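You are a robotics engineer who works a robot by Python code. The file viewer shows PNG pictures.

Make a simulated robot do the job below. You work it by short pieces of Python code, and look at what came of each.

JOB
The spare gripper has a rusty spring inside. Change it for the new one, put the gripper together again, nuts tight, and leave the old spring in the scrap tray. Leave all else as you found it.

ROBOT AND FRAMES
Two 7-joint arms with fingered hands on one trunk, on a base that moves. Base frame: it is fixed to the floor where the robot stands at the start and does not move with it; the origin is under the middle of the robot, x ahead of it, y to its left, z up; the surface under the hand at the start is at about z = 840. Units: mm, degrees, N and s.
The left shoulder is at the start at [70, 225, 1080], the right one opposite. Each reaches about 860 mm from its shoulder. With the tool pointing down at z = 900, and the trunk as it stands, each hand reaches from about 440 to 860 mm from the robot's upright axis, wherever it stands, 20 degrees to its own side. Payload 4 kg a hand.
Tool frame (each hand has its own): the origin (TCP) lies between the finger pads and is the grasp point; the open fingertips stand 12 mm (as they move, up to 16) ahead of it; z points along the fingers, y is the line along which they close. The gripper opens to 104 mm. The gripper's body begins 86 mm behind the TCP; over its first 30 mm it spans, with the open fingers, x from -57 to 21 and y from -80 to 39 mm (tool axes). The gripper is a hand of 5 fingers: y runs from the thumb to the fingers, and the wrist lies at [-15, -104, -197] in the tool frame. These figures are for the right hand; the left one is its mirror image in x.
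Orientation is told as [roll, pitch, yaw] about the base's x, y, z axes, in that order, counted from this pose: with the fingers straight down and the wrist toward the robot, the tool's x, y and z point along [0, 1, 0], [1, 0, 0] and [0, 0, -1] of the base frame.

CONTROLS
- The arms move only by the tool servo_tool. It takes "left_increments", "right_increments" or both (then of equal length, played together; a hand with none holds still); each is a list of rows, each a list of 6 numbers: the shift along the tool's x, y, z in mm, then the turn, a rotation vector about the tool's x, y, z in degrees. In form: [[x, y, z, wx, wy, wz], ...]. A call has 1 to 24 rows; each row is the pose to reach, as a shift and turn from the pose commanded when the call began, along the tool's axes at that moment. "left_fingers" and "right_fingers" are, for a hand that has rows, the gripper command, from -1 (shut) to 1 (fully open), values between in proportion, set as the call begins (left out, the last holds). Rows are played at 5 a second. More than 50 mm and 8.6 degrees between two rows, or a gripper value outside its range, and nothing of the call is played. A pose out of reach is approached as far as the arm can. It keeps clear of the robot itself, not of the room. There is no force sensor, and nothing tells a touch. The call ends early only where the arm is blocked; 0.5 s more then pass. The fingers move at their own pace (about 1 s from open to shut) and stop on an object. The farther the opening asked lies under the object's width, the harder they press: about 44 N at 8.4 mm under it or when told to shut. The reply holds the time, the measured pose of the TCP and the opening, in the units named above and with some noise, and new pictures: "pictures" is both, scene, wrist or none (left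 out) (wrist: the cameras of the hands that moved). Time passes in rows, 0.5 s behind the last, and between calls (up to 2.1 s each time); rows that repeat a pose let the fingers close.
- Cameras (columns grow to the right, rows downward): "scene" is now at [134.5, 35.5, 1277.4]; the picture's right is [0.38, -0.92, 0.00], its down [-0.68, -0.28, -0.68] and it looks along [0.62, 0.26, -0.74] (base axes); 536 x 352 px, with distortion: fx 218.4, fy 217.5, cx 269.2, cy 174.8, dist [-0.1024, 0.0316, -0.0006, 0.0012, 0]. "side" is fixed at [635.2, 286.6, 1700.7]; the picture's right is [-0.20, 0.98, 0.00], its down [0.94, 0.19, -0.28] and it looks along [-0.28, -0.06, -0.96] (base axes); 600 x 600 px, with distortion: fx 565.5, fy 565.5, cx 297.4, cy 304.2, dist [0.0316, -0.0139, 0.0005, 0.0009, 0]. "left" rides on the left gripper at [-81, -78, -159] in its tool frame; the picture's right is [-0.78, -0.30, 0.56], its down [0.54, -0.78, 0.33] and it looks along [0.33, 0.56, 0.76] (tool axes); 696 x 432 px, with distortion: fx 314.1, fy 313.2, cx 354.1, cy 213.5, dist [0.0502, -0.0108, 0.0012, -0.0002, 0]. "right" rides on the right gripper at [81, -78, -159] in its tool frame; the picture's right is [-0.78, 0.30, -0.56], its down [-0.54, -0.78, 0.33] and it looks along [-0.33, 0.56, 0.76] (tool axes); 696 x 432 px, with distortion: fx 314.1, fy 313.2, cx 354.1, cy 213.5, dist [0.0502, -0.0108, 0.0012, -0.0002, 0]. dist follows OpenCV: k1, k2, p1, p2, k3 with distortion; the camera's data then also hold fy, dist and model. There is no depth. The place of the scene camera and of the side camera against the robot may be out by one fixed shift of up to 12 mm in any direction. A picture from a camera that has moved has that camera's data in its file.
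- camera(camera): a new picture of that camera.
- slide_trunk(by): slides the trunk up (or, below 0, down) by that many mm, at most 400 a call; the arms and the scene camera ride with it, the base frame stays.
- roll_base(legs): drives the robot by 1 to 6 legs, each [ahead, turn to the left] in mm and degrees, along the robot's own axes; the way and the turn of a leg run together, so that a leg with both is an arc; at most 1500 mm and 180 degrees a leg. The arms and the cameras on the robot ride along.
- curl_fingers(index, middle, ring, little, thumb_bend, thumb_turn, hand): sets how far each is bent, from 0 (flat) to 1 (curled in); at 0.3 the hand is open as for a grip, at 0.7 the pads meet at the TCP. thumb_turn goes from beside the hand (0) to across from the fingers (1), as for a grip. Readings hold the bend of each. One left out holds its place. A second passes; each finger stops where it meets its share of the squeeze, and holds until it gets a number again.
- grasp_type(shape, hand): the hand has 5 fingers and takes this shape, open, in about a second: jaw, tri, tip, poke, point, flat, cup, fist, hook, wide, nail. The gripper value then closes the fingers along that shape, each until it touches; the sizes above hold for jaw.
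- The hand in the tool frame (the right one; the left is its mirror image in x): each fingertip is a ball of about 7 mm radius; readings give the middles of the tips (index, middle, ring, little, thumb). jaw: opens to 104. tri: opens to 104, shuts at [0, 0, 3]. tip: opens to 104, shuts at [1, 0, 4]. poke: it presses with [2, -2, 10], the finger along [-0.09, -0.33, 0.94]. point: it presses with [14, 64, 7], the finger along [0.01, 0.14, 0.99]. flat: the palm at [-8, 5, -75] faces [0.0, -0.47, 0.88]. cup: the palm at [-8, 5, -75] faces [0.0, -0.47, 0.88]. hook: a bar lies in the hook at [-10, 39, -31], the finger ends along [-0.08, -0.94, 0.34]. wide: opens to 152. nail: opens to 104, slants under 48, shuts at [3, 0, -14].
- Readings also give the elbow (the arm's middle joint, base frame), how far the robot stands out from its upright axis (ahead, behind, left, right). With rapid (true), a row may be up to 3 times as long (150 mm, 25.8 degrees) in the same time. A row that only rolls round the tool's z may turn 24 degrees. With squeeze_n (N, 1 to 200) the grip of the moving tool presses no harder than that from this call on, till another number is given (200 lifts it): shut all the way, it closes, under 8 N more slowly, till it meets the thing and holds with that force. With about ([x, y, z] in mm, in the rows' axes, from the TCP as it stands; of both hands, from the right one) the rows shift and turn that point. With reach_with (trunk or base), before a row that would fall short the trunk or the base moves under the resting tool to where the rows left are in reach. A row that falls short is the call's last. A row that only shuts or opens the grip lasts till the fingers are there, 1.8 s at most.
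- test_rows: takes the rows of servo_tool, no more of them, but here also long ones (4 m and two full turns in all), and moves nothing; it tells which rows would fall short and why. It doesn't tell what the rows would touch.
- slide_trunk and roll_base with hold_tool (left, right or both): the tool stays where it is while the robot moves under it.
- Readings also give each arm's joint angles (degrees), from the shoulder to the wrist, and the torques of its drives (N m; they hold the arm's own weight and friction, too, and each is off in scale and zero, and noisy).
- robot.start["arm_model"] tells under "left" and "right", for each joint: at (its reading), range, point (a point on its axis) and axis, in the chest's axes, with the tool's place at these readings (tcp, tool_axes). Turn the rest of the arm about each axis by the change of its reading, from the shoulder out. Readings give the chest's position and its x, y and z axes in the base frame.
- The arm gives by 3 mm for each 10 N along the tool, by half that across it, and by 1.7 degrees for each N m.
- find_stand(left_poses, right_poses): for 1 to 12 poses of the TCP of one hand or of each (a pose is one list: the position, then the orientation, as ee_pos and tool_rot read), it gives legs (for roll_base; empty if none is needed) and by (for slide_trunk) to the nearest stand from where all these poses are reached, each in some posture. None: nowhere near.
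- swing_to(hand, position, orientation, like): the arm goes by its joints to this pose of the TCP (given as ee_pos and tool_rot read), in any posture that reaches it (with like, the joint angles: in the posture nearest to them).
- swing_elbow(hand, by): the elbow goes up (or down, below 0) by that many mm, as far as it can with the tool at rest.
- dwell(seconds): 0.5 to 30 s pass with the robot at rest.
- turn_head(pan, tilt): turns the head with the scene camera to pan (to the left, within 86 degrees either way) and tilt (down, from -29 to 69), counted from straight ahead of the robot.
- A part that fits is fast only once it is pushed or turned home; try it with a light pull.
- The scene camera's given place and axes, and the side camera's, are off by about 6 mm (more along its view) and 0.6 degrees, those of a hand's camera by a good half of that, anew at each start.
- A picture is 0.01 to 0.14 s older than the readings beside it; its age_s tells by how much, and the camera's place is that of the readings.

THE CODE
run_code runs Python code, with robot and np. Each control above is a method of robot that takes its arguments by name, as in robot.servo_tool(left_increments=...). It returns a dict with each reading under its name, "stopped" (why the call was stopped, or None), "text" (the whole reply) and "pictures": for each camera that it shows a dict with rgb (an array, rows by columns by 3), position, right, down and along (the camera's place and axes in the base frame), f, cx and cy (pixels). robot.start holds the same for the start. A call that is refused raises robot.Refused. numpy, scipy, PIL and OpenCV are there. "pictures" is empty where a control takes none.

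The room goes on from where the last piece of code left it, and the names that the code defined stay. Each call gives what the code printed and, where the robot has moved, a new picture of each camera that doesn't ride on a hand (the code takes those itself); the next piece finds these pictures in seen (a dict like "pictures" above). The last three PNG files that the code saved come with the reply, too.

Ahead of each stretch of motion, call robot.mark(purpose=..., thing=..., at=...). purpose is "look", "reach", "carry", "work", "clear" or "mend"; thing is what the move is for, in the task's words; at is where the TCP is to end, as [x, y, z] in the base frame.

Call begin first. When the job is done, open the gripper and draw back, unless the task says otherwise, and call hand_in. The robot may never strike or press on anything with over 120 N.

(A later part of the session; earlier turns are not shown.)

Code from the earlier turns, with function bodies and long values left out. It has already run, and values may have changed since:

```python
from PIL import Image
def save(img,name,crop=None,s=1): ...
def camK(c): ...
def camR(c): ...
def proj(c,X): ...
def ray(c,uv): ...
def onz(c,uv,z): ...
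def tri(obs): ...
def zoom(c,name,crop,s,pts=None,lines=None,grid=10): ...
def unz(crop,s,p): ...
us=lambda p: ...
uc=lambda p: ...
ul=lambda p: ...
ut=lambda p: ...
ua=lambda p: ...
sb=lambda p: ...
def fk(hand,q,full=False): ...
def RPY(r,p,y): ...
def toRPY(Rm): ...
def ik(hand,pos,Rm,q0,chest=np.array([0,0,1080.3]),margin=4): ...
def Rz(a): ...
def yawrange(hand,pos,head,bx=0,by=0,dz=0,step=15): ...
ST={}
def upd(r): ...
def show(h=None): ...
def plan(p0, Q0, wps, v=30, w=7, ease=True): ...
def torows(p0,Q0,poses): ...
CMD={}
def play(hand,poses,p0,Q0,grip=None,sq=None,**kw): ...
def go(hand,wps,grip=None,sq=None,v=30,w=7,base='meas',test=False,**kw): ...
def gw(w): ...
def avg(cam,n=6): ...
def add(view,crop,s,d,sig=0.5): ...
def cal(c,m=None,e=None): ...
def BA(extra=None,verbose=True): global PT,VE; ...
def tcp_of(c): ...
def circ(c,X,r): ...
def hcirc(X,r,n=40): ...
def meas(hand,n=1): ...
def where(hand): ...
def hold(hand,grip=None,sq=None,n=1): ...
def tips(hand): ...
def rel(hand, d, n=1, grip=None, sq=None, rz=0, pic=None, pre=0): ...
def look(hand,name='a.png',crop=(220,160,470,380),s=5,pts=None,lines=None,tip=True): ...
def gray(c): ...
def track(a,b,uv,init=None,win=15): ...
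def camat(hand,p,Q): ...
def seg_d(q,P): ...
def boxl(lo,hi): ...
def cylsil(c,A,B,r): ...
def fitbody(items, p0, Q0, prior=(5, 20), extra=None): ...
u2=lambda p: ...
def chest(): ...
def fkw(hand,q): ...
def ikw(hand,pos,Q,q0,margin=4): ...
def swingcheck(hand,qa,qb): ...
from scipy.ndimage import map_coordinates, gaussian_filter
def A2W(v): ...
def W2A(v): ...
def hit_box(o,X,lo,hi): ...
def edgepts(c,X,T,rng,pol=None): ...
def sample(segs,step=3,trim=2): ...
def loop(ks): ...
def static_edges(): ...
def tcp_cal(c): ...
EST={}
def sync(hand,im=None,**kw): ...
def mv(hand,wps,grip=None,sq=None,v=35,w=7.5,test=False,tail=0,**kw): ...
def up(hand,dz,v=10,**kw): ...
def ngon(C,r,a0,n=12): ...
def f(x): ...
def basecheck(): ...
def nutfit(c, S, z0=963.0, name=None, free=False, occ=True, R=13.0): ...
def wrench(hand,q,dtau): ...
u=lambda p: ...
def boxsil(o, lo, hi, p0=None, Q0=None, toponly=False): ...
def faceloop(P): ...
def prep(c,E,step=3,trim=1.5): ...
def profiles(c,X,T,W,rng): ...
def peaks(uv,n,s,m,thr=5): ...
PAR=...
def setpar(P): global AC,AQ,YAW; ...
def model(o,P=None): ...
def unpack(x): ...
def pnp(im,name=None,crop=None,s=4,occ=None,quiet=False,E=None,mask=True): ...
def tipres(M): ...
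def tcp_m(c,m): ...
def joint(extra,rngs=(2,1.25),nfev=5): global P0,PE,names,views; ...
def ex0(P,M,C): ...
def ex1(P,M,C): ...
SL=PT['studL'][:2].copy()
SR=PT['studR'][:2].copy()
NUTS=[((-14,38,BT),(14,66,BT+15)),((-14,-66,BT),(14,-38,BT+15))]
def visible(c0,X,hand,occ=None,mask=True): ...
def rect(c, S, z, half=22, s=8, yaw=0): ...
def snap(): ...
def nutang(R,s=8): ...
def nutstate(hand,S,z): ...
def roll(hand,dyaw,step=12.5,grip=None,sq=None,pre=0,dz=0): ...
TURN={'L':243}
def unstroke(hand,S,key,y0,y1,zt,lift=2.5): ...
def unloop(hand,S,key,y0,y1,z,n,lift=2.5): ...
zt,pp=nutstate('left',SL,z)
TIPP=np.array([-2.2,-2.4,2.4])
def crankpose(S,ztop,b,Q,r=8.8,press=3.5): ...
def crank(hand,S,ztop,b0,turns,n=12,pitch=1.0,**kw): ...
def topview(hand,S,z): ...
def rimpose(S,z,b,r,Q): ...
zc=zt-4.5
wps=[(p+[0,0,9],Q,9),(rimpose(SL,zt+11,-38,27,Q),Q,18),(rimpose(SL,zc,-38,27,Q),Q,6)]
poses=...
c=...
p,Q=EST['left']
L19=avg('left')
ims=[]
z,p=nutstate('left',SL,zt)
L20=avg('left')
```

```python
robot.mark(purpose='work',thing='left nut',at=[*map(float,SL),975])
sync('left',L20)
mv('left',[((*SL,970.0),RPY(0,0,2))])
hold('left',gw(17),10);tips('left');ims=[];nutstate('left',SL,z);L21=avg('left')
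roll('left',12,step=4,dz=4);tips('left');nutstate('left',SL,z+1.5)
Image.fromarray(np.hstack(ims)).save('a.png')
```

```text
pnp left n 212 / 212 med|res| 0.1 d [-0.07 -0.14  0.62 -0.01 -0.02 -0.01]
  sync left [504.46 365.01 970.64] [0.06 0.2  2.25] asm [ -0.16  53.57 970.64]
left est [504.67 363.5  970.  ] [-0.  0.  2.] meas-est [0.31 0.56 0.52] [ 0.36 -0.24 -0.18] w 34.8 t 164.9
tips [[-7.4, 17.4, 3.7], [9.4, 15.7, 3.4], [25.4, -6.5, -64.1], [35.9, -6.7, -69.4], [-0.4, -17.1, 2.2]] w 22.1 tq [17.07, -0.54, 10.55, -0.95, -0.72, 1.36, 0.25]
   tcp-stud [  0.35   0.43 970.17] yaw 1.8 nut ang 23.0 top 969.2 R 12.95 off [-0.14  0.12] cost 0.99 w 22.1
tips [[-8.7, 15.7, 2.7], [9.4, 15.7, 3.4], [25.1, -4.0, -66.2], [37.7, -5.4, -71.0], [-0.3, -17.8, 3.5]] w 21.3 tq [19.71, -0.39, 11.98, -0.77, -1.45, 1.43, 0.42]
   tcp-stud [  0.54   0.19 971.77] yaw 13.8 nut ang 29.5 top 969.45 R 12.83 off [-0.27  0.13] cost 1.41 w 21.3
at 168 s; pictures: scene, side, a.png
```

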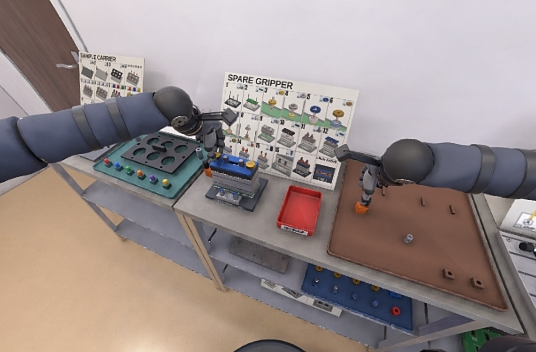

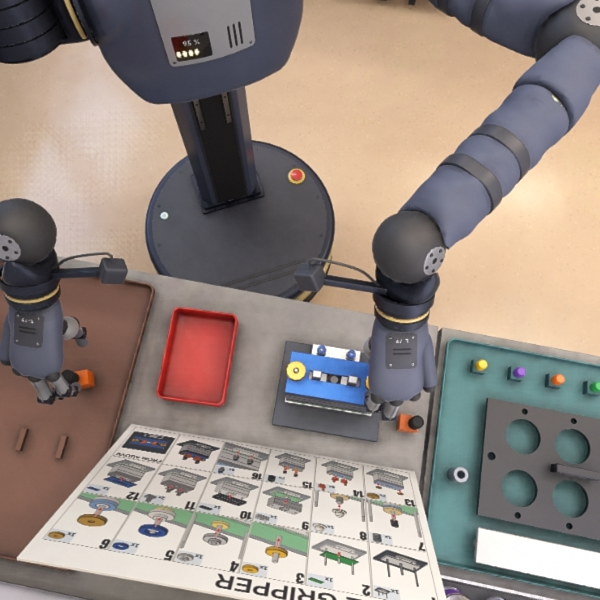

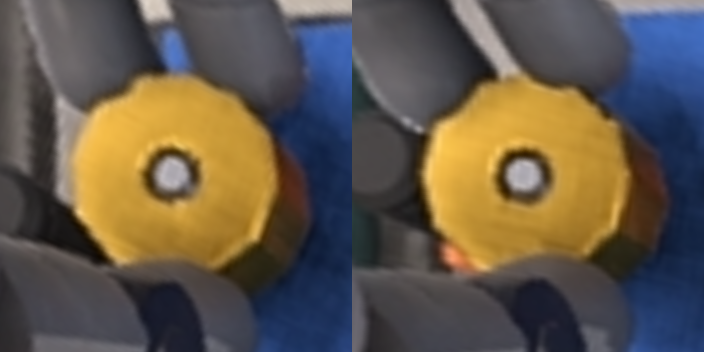

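```python
roll('left',38,dz=-1.5);TURN['L']+=44+50
ims=[];z,p=nutstate('left',SL,969.6)
z=unloop('left',SL,'L',-23,52,z,9)
Image.fromarray(np.hstack(ims[-5:])).save('a.png');show('left')
```

```text
tcp-stud [  0.25   0.48 971.69] yaw 51.8 nut ang 7.5 top 969.66 R 12.79 off [-0.43 -0.07] cost 1.24 w 21.2
   tcp-stud [  0.75   0.12 971.64] yaw 51.9 nut ang 13.0 top 969.8 R 12.79 off [-0.58 -0.1 ] cost 1.12 w 20.2
   total 1273 rise 0.14 [-8.7, 14.8, 3.9] [17.85, 1.01, 9.98, -1.45, -1.18, 0.04, 0.24] 174.4
   tcp-stud [  0.4    0.28 971.58] yaw 52.0 nut ang 29.0 top 970.11 R 12.78 off [-0.28 -0.04] cost 1.41 w 18.7
   total 1345 rise 0.31 [-9.2, 14.9, 3.7] [18.44, 0.08, 9.63, -1.08, -1.16, -0.01, 0.2] 180.2
   tcp-stud [ -0.04   0.42 971.41] yaw 51.7 nut ang 7.5 top 970.18 R 12.79 off [-0.42 -0.06] cost 1.23 w 19.8
   total 1417 rise 0.06 [-9.2, 16.6, 4.0] [18.2, 0.72, 9.93, -1.96, -1.32, 0.12, 0.27] 185.4
   tcp-stud [  0.16   0.34 971.89] yaw 51.8 nut ang 13.0 top 970.41 R 12.86 off [-0.36 -0.05] cost 1.08 w 20.6
   total 1489 rise 0.23 [-9.0, 15.9, 3.9] [18.76, 1.15, 9.21, -1.45, -1.63, -0.14, 0.3] 190.6
   tcp-stud [  0.97   0.33 973.73] yaw 52.1 nut ang 5.0 top 973.69 R 12.72 off [0.35 0.06] cost 1.03 w 19.6
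   total 1561 rise 3.28 [-9.5, 14.6, 4.3] [16.65, 0.5, 7.95, -1.46, -0.81, 0.11, 0.18] 195.7
left pos [506.5, 364.0, 973.5] rot [-0.4, -0.5, 52.0] w 19.6 tri q [104.6, 19.0, -105.1, 89.2, 66.2, -81.4, 95.7]
t 195.7 stopped None
at 196 s; pictures: scene, side, a.png
```

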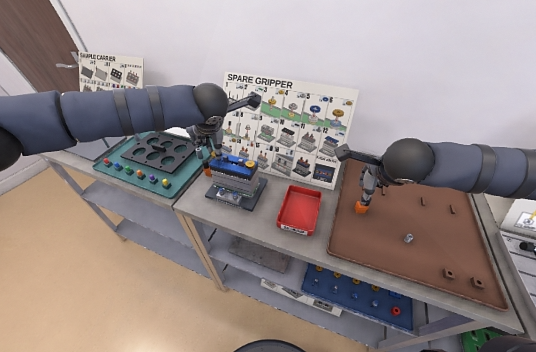

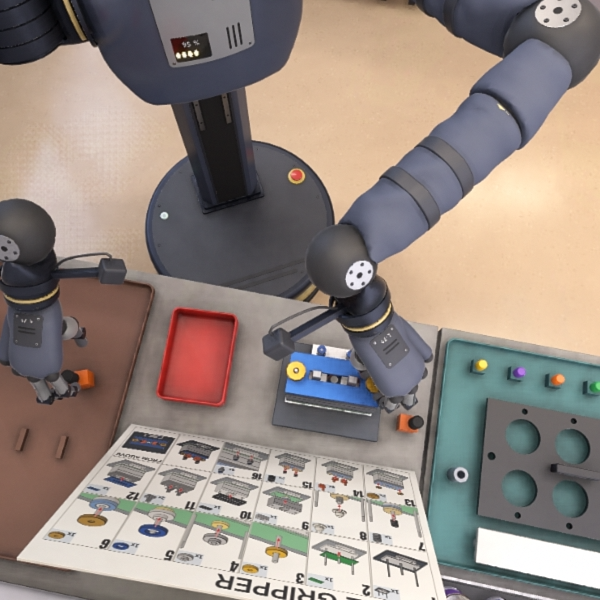

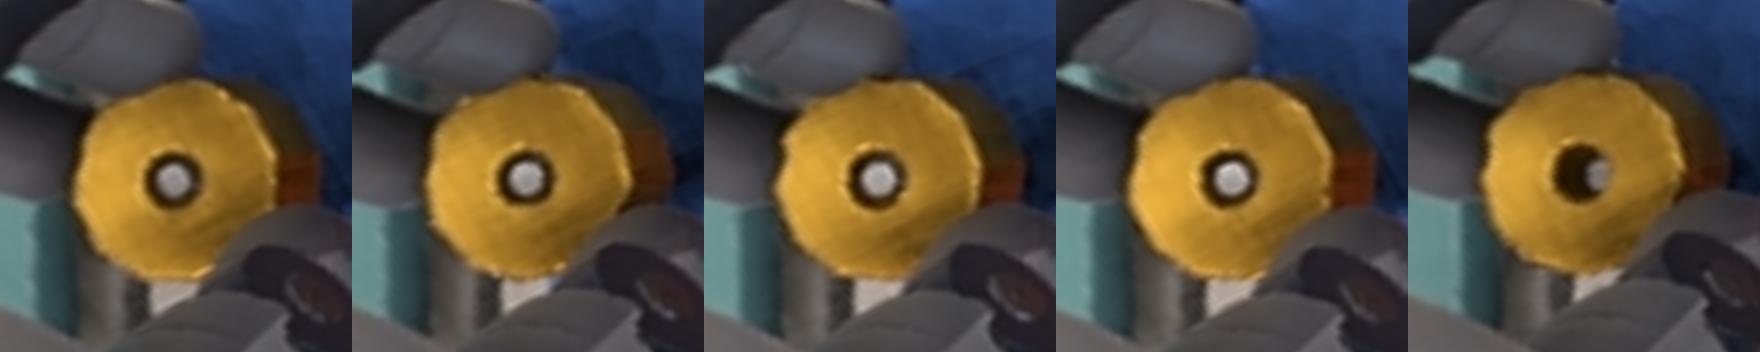

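```python
robot.mark(purpose='carry',thing='left nut',at=[445,428,856])
L22=avg('left');c=sync('left',L22);P_nutL=EST['left']
p,Q=EST['left']
mv('left',[((*SL,p[2]+14),Q,4),((*SL,p[2]+26),Q,8)]);tips('left')
NUTS=[NUTS[1]]
L23=look('left',crop=(290,210,450,350),s=8,tip=False);c=sync('left',L23)
C23=avg('scene',8);zoom(C23,'b.png',(185,120,275,210),10)
```

```text
pnp left n 182 / 203 med|res| 0.1 d [-1.53  1.02 -0.12  0.01 -0.05  0.04]
  sync left [505.64 363.83 973.71] [-0.51 -0.4  52.08] asm [  0.98  52.35 973.71]
left est [504.67 363.5  999.71] [-0.51 -0.4  52.08] meas-est [0.22 1.74 0.07] [ 0.1   0.08 -0.24] w 19.6 t 197.2
tips [[-9.5, 14.6, 4.3], [8.5, 16.3, 3.9], [24.3, -4.6, -64.8], [37.1, -5.2, -69.6], [0.0, -17.3, 2.5]] w 19.6 tq [16.35, 0.46, 8.26, -1.46, -0.85, 0.05, 0.19]
pnp left n 206 / 233 med|res| 0.1 d [-2.92  0.59  0.13 -0.   -0.05  0.01]
  sync left [502.98 365.35 999.38] [-0.45 -0.35 51.85] asm [ -1.63  53.97 999.38]
at 197 s; pictures: scene, side, a.png, b.png
```

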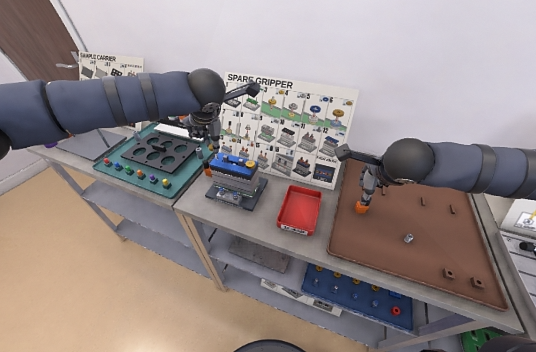

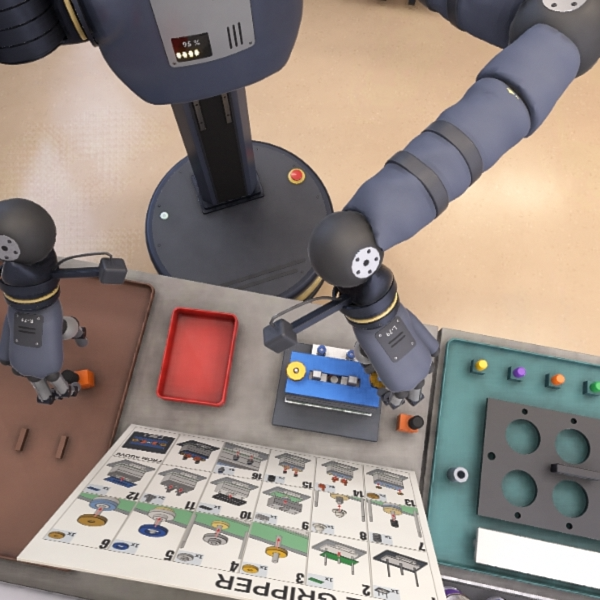

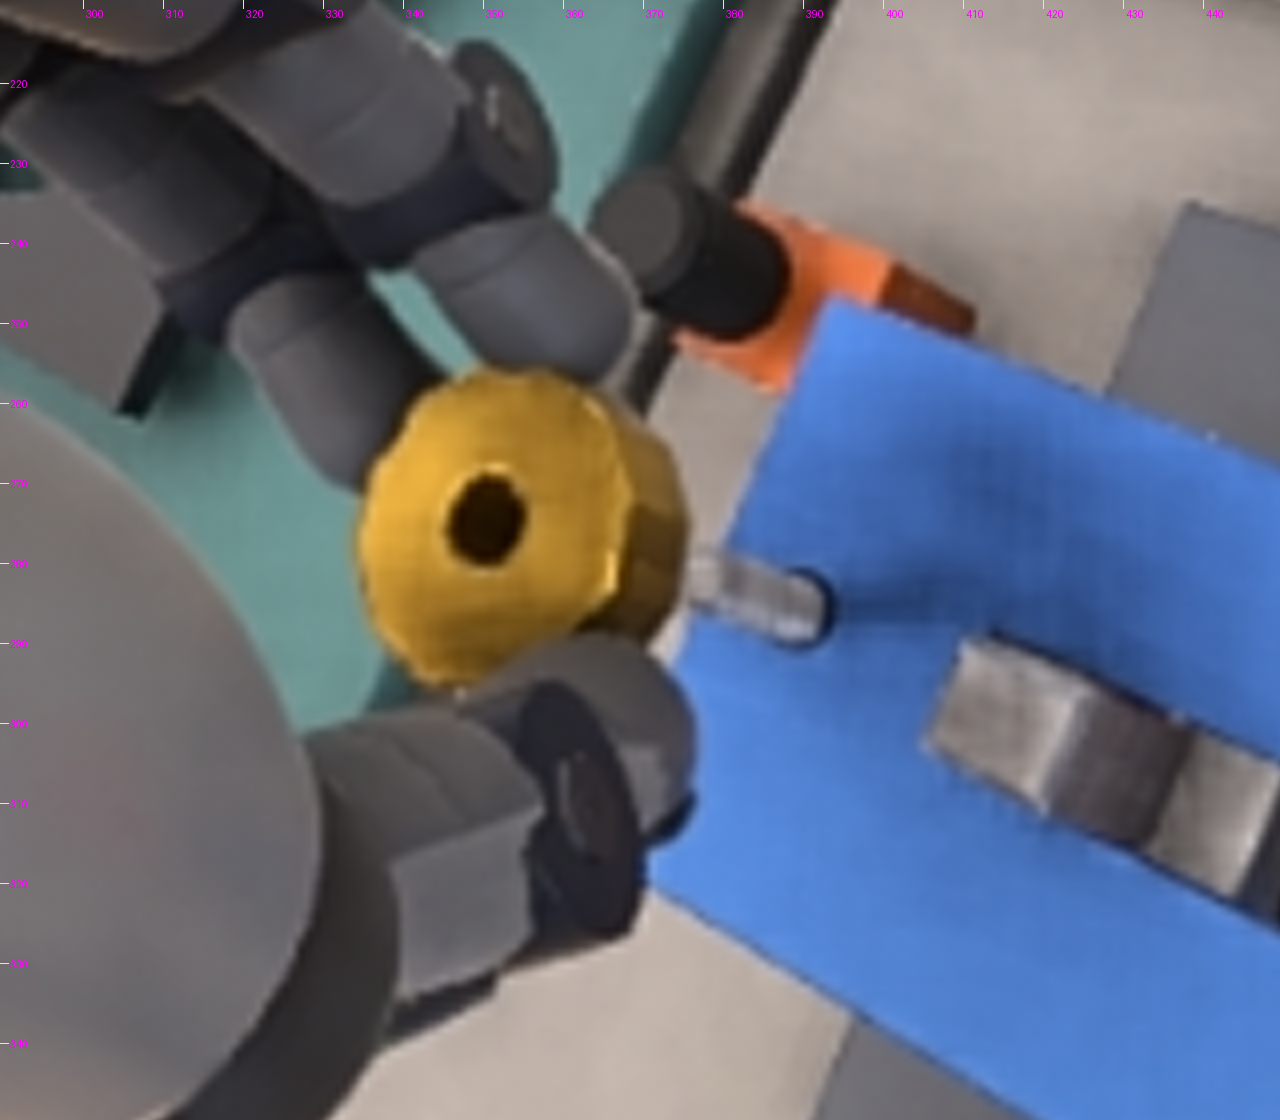

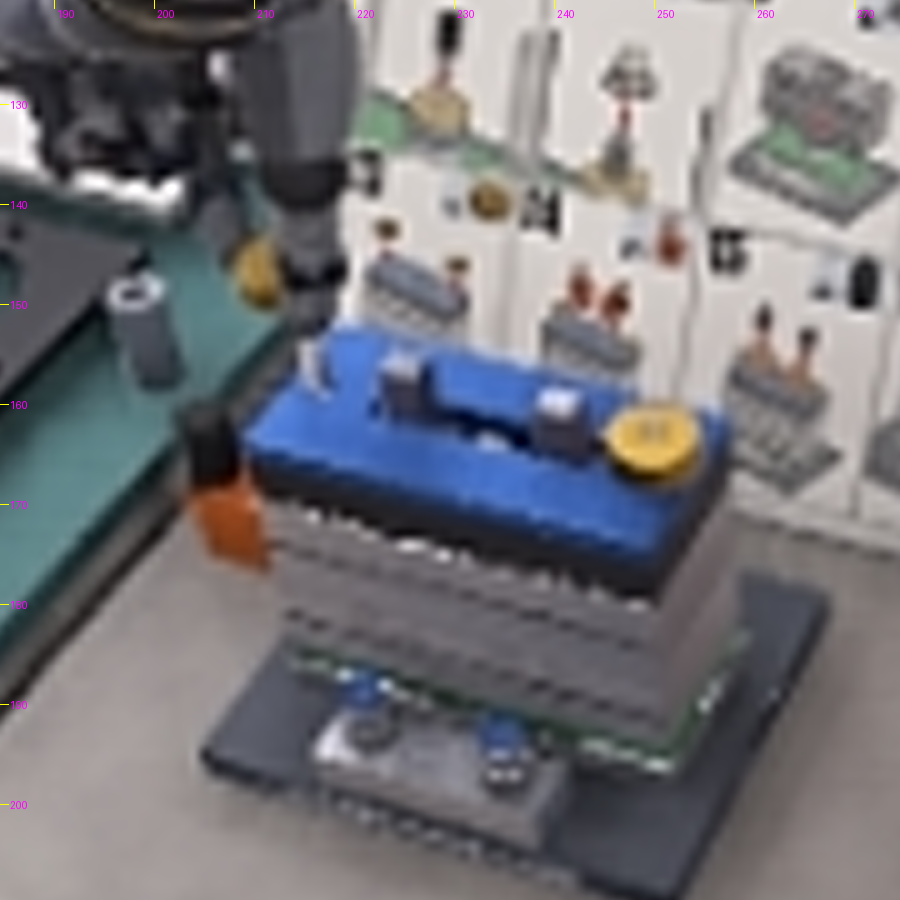

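```python
TZ=PAR['az']-10;print('table',TZ)
Qn=RPY(0,0,30)
wps=[((480,410,995),RPY(0,0,44),30),((447,428,950),RPY(0,0,33),35),((445,428,872),Qn,30),((445,428,860),Qn,6),((445,428,856),Qn,2)]
if mv('left',wps,test=True):
    mv('left',wps);tips('left')
    L24=look('left',crop=(290,210,450,350),s=6,tip=False);c=pnp(L24,'b.png');print(tcp_cal(c)[0])
```

```text
table 843.3202436964262
11 every row is in reach
left fingertips at the last pose, as now bent (base frame): [[464.0, 426.0, 853.0], [456.0, 442.0, 853.0], [430.0, 445.0, 922.0], [424.0, 456.0, 927.0], [432.0, 418.0, 854.0]]
left est [445. 428. 856.] [ 0.  0. 30.] meas-est [ 0.66 -1.63 -0.7 ] [0.2  0.21 0.25] w 19.9 t 199.7
tips [[-7.9, 15.8, 4.5], [8.5, 16.3, 3.9], [24.8, -4.2, -66.1], [37.1, -5.2, -69.6], [0.0, -17.3, 2.5]] w 19.9 tq [14.77, -0.77, 8.44, 0.34, -0.71, 0.38, 0.19]
pnp left n 132 / 146 med|res| 0.27 d [-1.55  1.78  0.39 -0.03 -0.08  0.04]
[445.1  427.55 855.05]
at 200 s; pictures: scene, side, a.png, b.png
```

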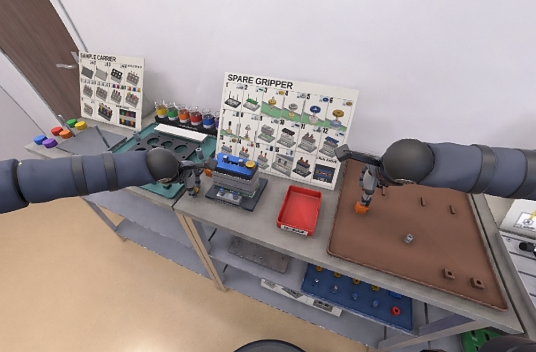

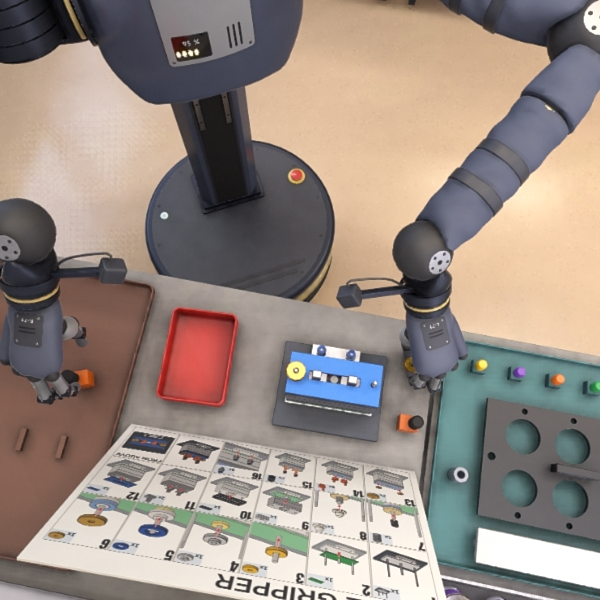

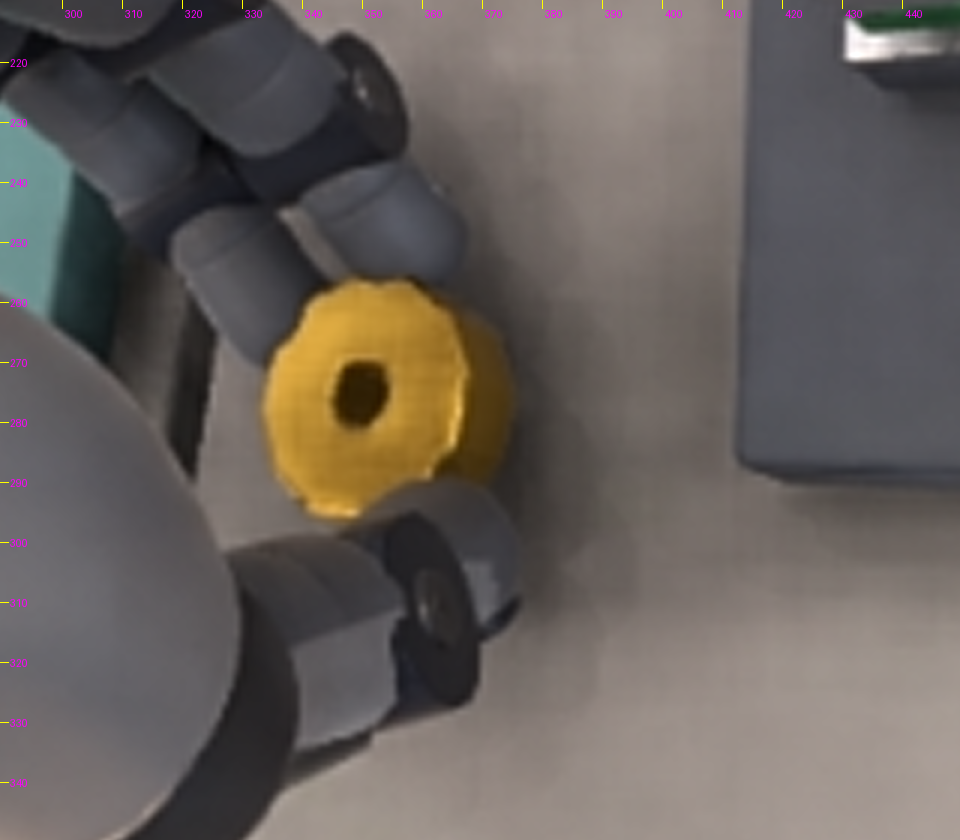

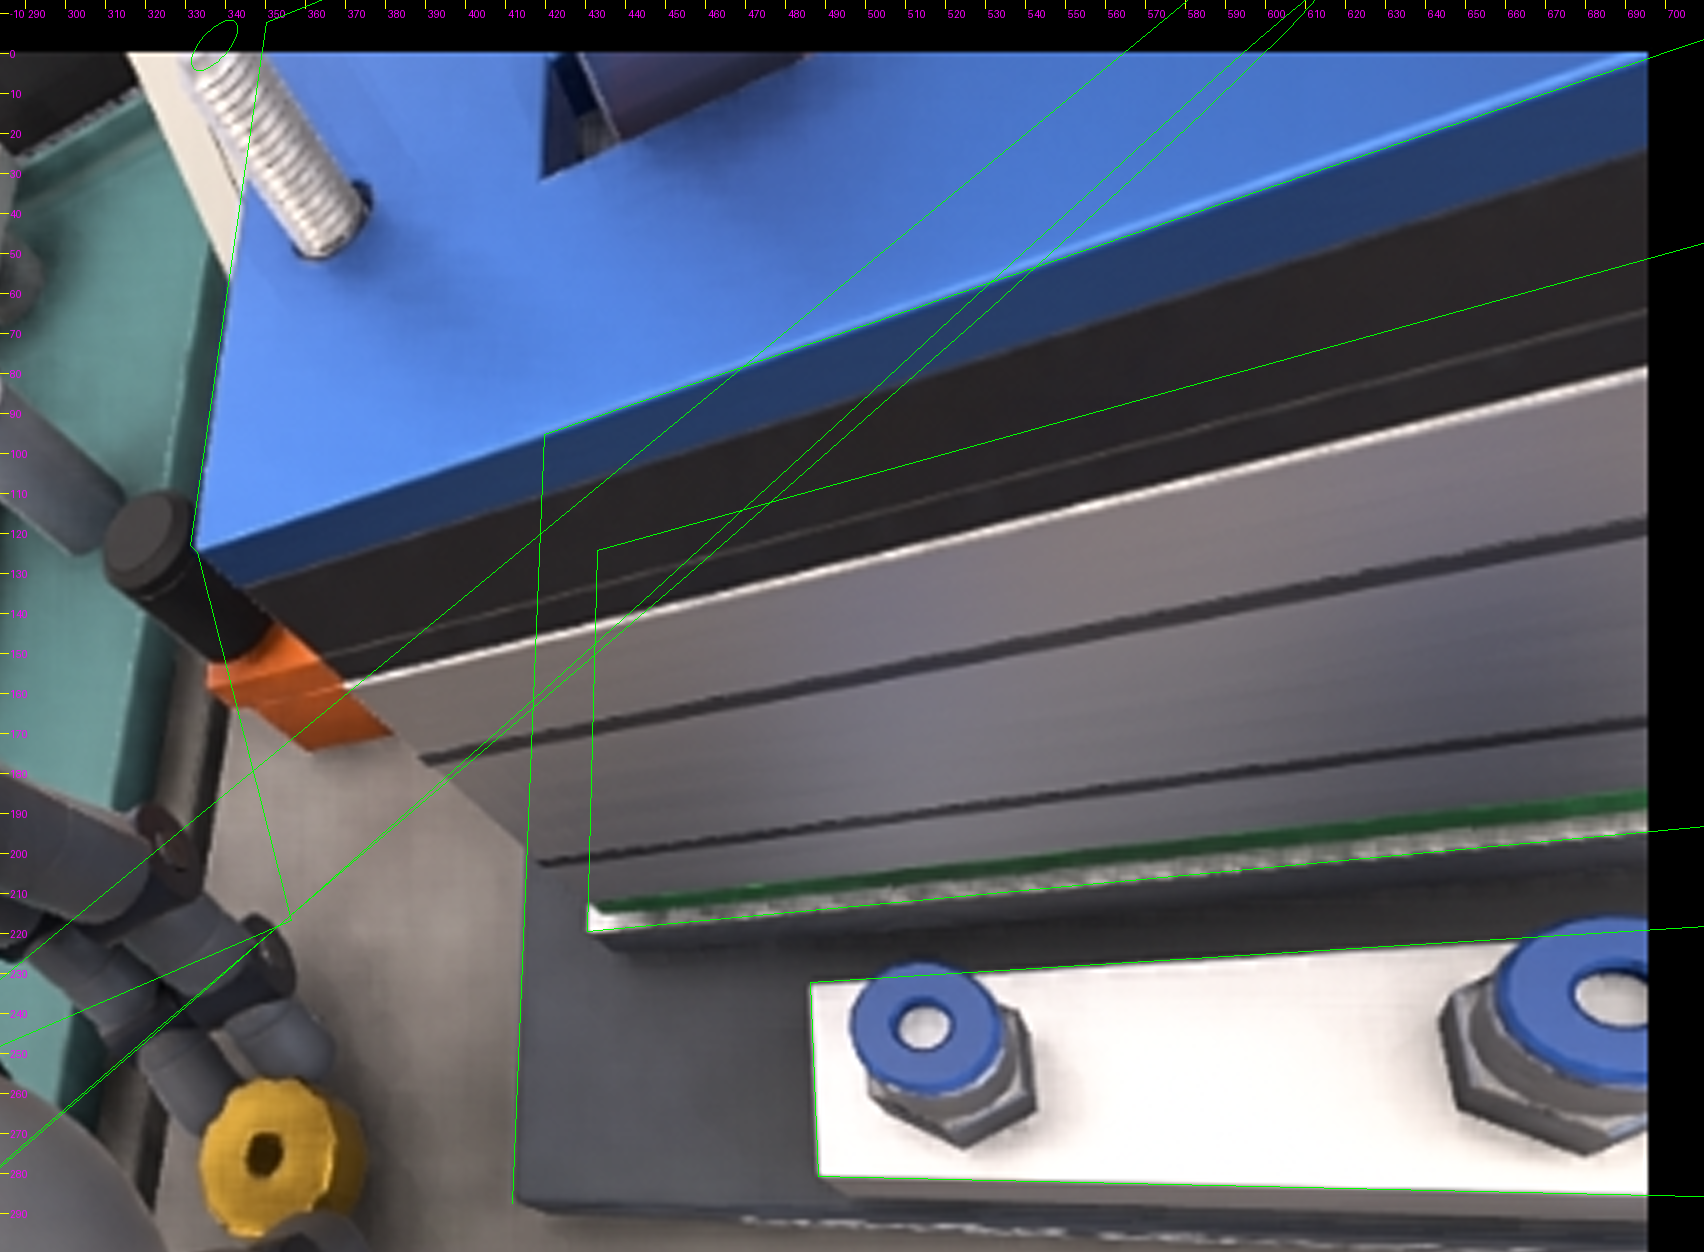

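```python
robot.mark(purpose='clear',thing='left nut',at=[445,425,900])
hold('left',gw(36));tips('left');L25=avg('left');cL25=pnp(L25);EST['left']=tcp_cal(cL25);P_nutL_tab=EST['left'];print(P_nutL_tab[0])
zs=np.arange(855,956,.1);X=np.array([A2W((-28,30,z)) for z in zs]);uv=proj(cL25,X);img=L25['rgb'].astype(float)
pr=np.stack([map_coordinates(img[...,k],[uv[:,1],uv[:,0]],order=1) for k in range(3)],-1)
g=np.linalg.norm(np.gradient(gaussian_filter(pr,(2,0)),axis=0),axis=1)
from scipy.signal import find_peaks
for i in find_peaks(g,height=.8)[0]: print(round(zs[i],1),round(g[i],1),pr[max(i-8,0)].round(),pr[min(i+8,len(zs)-1)].round())
zoom(cL25,'a.png',(290,210,450,350),6,lines=[hcirc([*onz(cL25,np.array([350,276.]),TZ+13)[:2],TZ+13],13)])
```

```text
tips [[-8.4, 25.4, 4.0], [9.1, 24.7, 3.9], [24.5, -7.0, -57.6], [35.2, -7.5, -63.2], [-0.3, -26.3, 2.9]] w 37.0 tq [14.92, 0.7, 8.25, 0.16, -0.62, 0.26, 0.25]
pnp left n 132 / 145 med|res| 0.24 d [-1.6   1.91  0.39 -0.03 -0.07  0.04]
[445.16 427.52 855.38]
857.9 4.8 [72. 70. 72.] [113. 110. 109.]
859.8 1.1 [118. 115. 114.] [124. 122. 119.]
860.9 1.0 [125. 122. 120.] [117. 116. 114.]
864.1 4.6 [105. 109. 104.] [60. 77. 63.]
869.2 4.6 [43. 64. 50.] [85. 94. 90.]
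882.7 5.8 [94. 92. 98.] [53. 52. 58.]
884.8 6.5 [57. 55. 61.] [102. 100. 107.]
912.1 7.2 [107. 103. 108.] [60. 56. 60.]
915.1 8.1 [60. 56. 60.] [110. 104. 109.]
929.4 19.8 [113. 104. 103.] [181. 172. 169.]
930.6 29.7 [203. 193. 189.] [38. 34. 36.]
934.7 4.3 [38. 35. 37.] [50. 47. 47.]
935.6 3.1 [50. 47. 47.] [39. 36. 37.]
946.8 5.8 [38. 35. 38.] [42. 57. 87.]
952.5 20.3 [33. 56. 97.] [ 93. 146. 234.]
953.4 2.5 [ 75. 117. 185.] [ 85. 137. 229.]
at 201 s; pictures: scene, side, a.png
```

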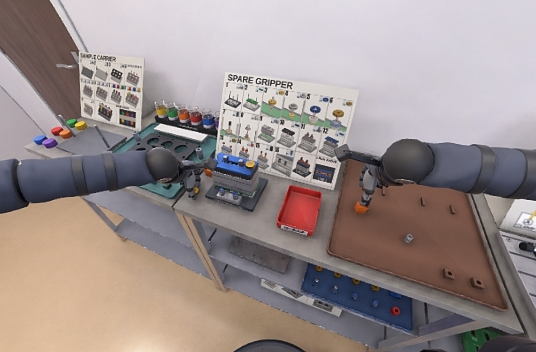

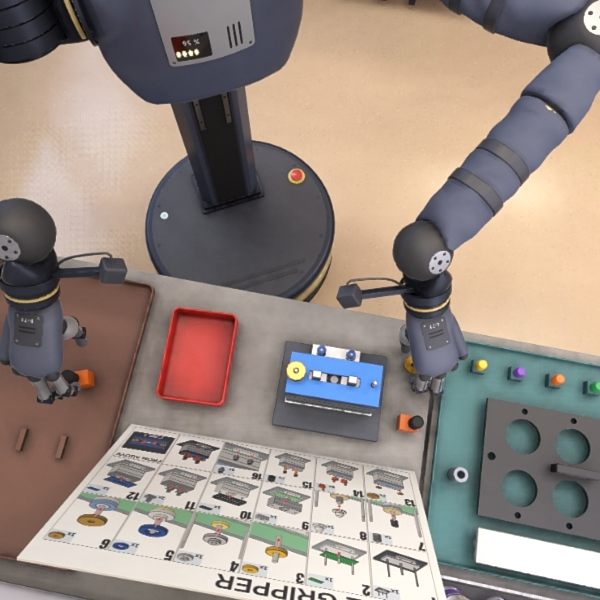

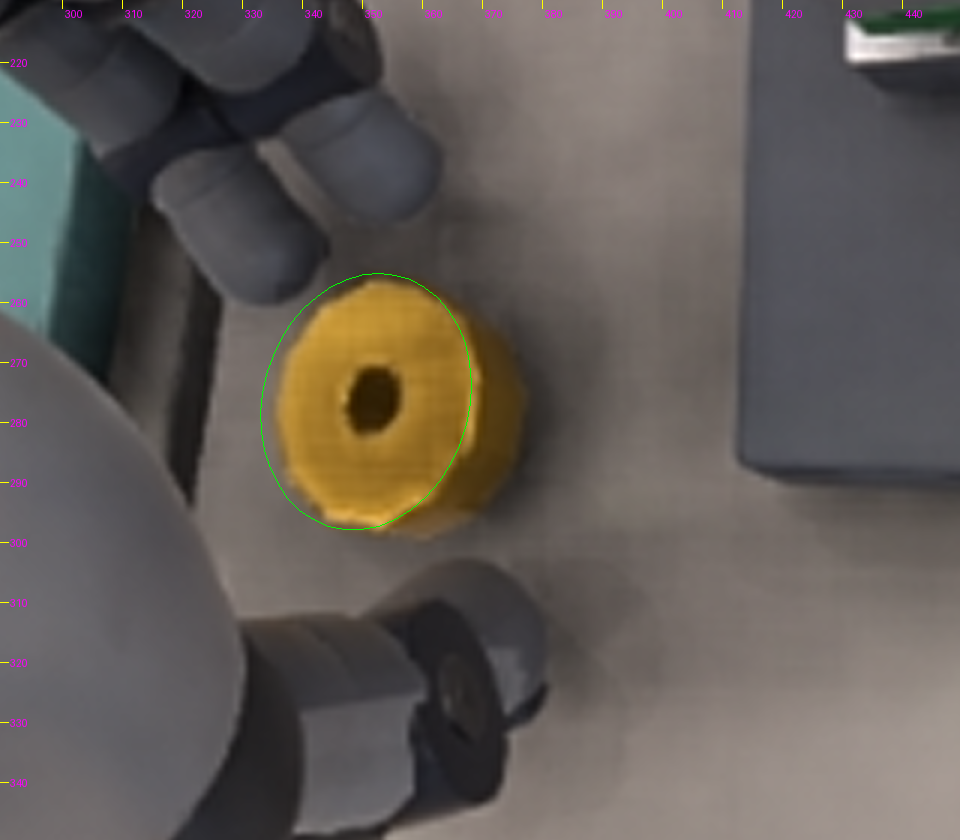

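```python
robot.mark(purpose='reach',thing='right nut',at=[*map(float,SR),966.5])
p,Q=EST['left']
wps=[(p+[0,0,20],Q,20),((440,418,960),RPY(0,0,16),42),((470,350,1005),RPY(0,0,-12),30),((*SR,1000),RPY(0,0,-44),30),((*SR,984),RPY(0,0,-47),8)]
if mv('left',wps,test=True):
    mv('left',wps,tail=1);show('left')
    L26=avg('left');c=sync('left',L26,name='a.png')
    S26=avg('side',8);zoom(S26,'b.png',(385,340,445,445),10)
```

```text
15 every row is in reach
left fingertips at the last pose, as now bent (base frame): [[520.0, 234.0, 981.0], [533.0, 246.0, 981.0], [523.0, 280.0, 1043.0], [531.0, 288.0, 1049.0], [492.0, 277.0, 982.0]]
left est [508.36 259.46 984.  ] [  0.   0. -47.] meas-est [ 1.2  -2.38  2.07] [-0.12  0.36 -0.29] w 36.8 t 204.6
left pos [509.4, 257.9, 985.3] rot [0.0, 0.3, -47.3] w 36.8 tri q [95.9, 21.5, -91.5, 80.1, 108.5, -57.1, -22.4]
t 204.6 stopped None
pnp left n 170 / 170 med|res| 0.13 d [-1.07 -0.38 -0.86  0.02 -0.01  0.  ]
  sync left [508.67 255.94 986.01] [ -0.1    0.36 -47.29] asm [  0.19 -55.58 986.01]
at 205 s; pictures: scene, side, a.png, b.png
```

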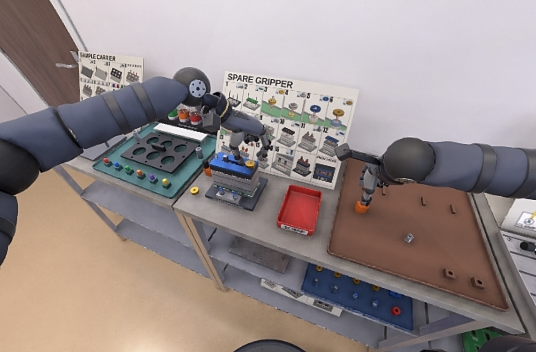

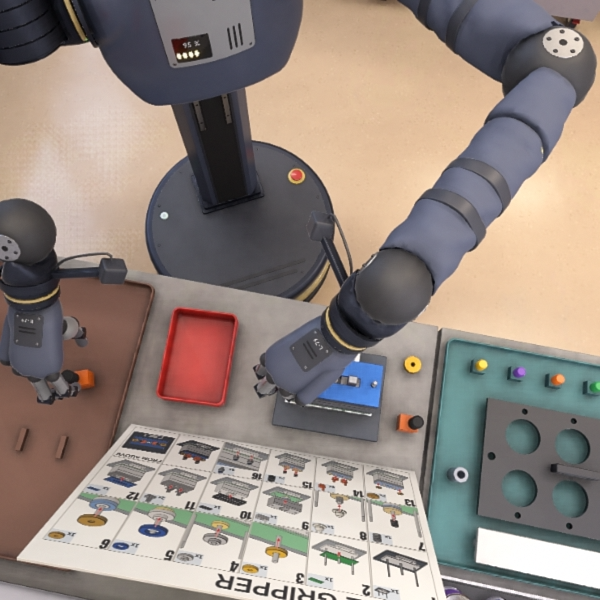

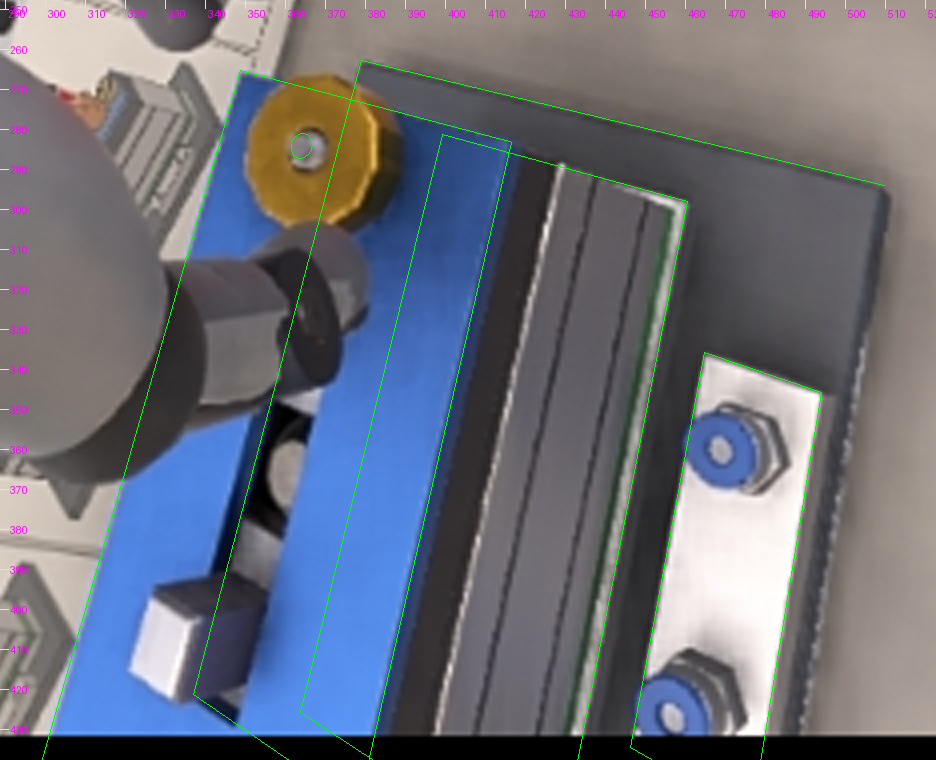

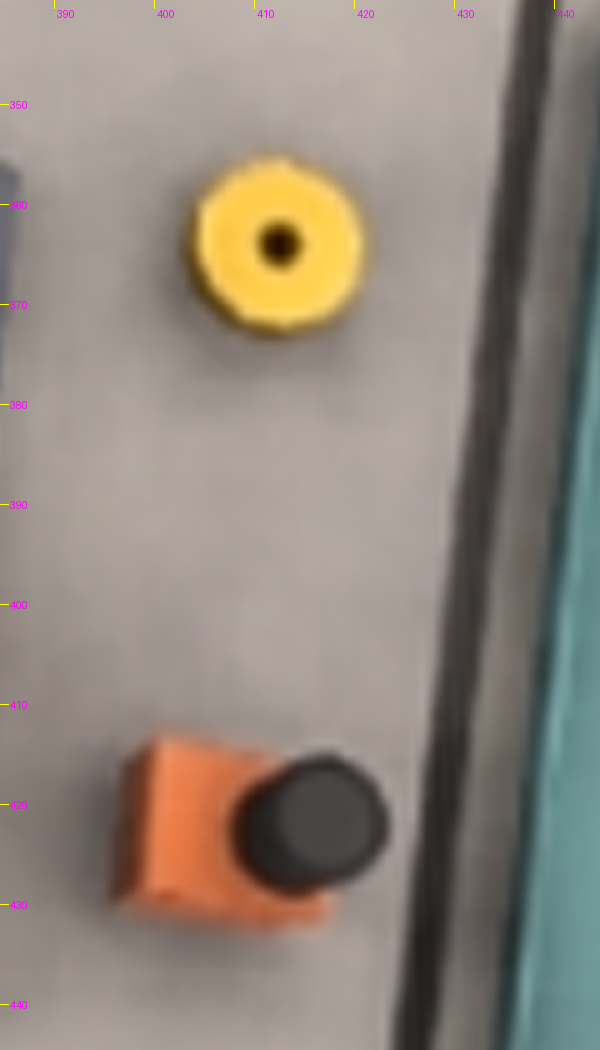

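```python
print('left nut on table',tri([(cal(S26),unz((385,340),10,(280,244))),(cL25,unz((290,210),6,(373,401)))]))
def approach(hand,tgt,Q,gain=.75,v=6,**kw):
    p=EST[hand][0];t=np.array(tgt,float);t[:2]=p[:2]+gain*(t[:2]-p[:2])
    mv(hand,[(t,Q,v)],**kw)
approach('left',(*SR,974),RPY(0,0,-47),grip=gw(34));c=sync('left')
approach('left',(*SR,966.8),RPY(0,0,-47),v=4);c=sync('left')
ims=[];zr,p=nutstate('left',SR,966.3)
```

```text
left nut on table (array([444.11, 427.33, 854.03]), [0.14, 0.34])
left est [508.43 258.58 974.  ] [  0.   0. -47.] meas-est [-0.28  1.28  0.16] [-0.31 -0.11 -0.32] w 30.6 t 205.5
pnp left n 164 / 166 med|res| 0.13 d [-0.43 -1.22 -0.03  0.01 -0.02  0.  ]
  sync left [508.14 258.72 974.24] [ -0.29  -0.12 -47.32] asm [ -0.24 -52.78 974.24]
left est [508.3  259.27 966.8 ] [  0.   0. -47.] meas-est [ 0.7   0.98 -0.49] [ 0.2  -0.24  0.19] w 31.9 t 206.3
pnp left n 158 / 159 med|res| 0.13 d [-1.43 -1.35  0.34 -0.    0.    0.01]
  sync left [507.87 259.27 966.45] [  0.2   -0.24 -46.8 ] asm [ -0.49 -52.22 966.45]
   tcp-stud [ -0.48  -0.19 966.45] yaw -46.8 nut ang 4.5 top 966.03 R 13.11 off [-0.01  0.3 ] cost 0.8 w 31.9
at 206 s; pictures: scene, side
```

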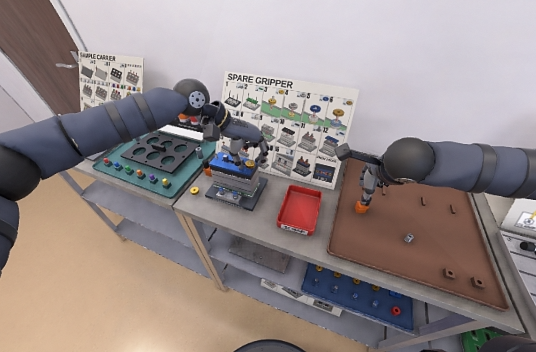

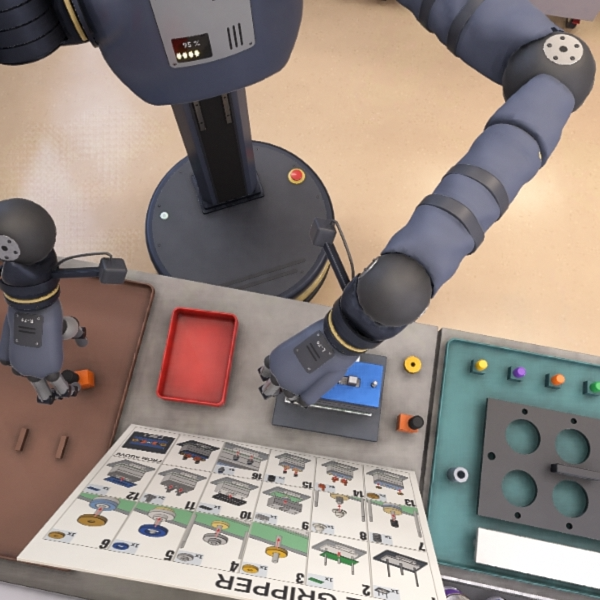

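```python
robot.mark(purpose='work',thing='right nut',at=[*map(float,SR),967])
ims=[]
roll('left',24,step=6,grip=gw(16),sq=12,pre=1);tips('left');nutstate('left',SR,zr)
roll('left',50);tips('left');zr,p=nutstate('left',SR,zr)
TURN['R']=70
Image.fromarray(np.hstack(ims)).save('a.png')
```

```text
tips [[-8.8, 16.8, 3.2], [8.8, 17.0, 3.8], [25.7, -5.0, -64.9], [36.7, -5.4, -69.6], [-1.1, -17.2, 3.2]] w 20.0 tq [16.26, 1.23, 8.76, -1.98, -0.53, 0.63, 0.03]
   tcp-stud [ -0.3    0.25 966.08] yaw -23.0 nut ang 25.0 top 966.1 R 12.96 off [0.   0.01] cost 1.1 w 20.0
tips [[-8.6, 16.7, 2.7], [9.0, 16.1, 3.5], [24.5, -5.8, -65.7], [37.3, -5.2, -70.9], [-0.8, -17.4, 3.5]] w 18.8 tq [15.86, 2.04, 8.21, -3.07, -1.19, -0.07, 0.28]
   tcp-stud [  0.65  -0.1  966.11] yaw 27.6 nut ang 12.5 top 966.38 R 12.98 off [0.02 0.01] cost 1.15 w 18.8
at 210 s; pictures: scene, side, a.png
```

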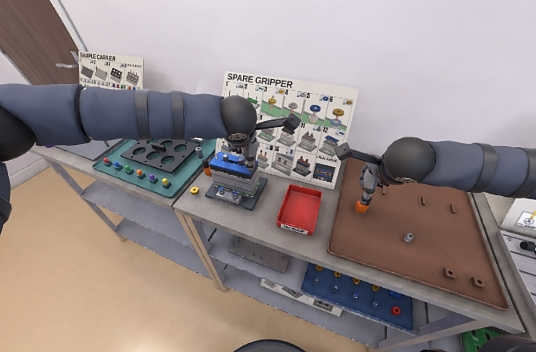

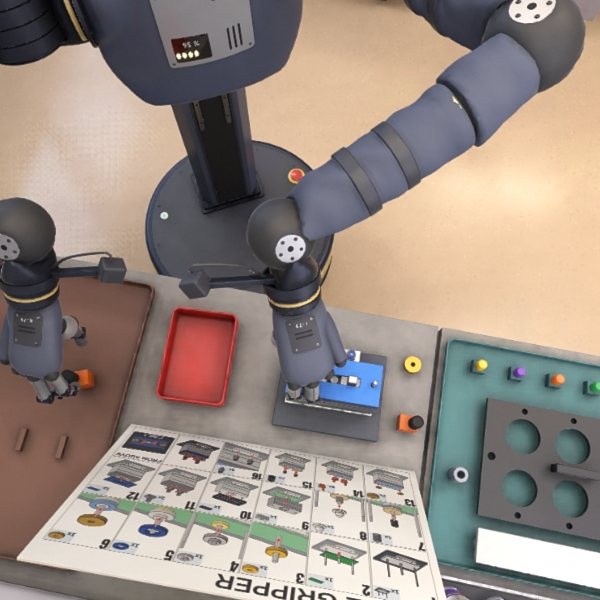

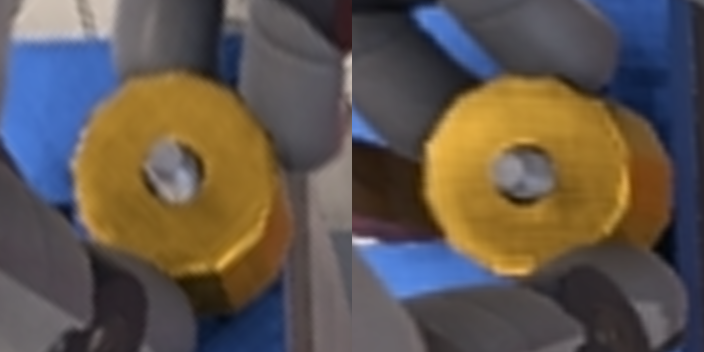

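```python
def strokes(hand,S,key,y0,y1,z,n,step=15,sq=10,w=17,verbose=1):
    sg=np.sign(y1-y0)
    for k in range(n):
        roll(hand,y0-y1,step=step,grip=gw(33),pre=1)
        roll(hand,y1-y0,step=step,grip=gw(w),sq=sq,pre=1,dz=sg*.19);TURN[key]+=y1-y0-sg*5
        z,p=nutstate(hand,S,z+sg*.2)
        if ST['stopped'] or np.linalg.norm(p[:2]-S)>2.5 or abs(p[2]-z-.2)>2: print('check!');break
    print('total',TURN[key],ST['time_s'],ST[hand+'_joint angles']);return z
ims=[]
zr=strokes('left',SR,'R',-47,27,zr,9)
Image.fromarray(np.hstack(ims[-5:])).save('a.png')
```

```text
tcp-stud [ -0.4    0.53 965.84] yaw 27.1 nut ang 15.5 top 966.36 R 12.99 off [-0.07  0.05] cost 1.12 w 20.0
   tcp-stud [  0.45  -0.07 965.26] yaw 27.3 nut ang 25.5 top 966.55 R 13.05 off [-0.17  0.05] cost 0.65 w 21.7
   tcp-stud [  0.33   0.05 966.37] yaw 27.1 nut ang 9.0 top 966.95 R 13.02 off [ 0.05 -0.02] cost 1.05 w 20.6
   tcp-stud [ -0.01   0.88 965.88] yaw 27.3 nut ang 16.5 top 966.95 R 13.04 off [-0.17  0.02] cost 1.03 w 18.5
   tcp-stud [ -0.55   0.63 966.96] yaw 27.6 nut ang 19.5 top 967.28 R 12.99 off [-0.18  0.07] cost 0.97 w 20.2
   tcp-stud [ -0.23   0.75 967.34] yaw 27.3 nut ang 2.5 top 967.34 R 13.0 off [-0.   -0.02] cost 0.92 w 20.5
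   tcp-stud [  0.17   0.65 967.12] yaw 27.2 nut ang 13.5 top 967.56 R 13.03 off [-0.1   0.03] cost 1.16 w 21.1
   tcp-stud [ -0.22   0.58 967.22] yaw 27.4 nut ang 19.0 top 967.45 R 13.04 off [-0.12  0.03] cost 1.01 w 21.1
   tcp-stud [ -0.31   1.2  967.53] yaw 27.3 nut ang 1.0 top 968.17 R 12.93 off [-0.13  0.05] cost 0.94 w 20.1
total 691 253.1 [114.5, 10.8, -116.1, 95.7, 72.8, -62.2, 89.8]
at 253 s; pictures: scene, side, a.png
```

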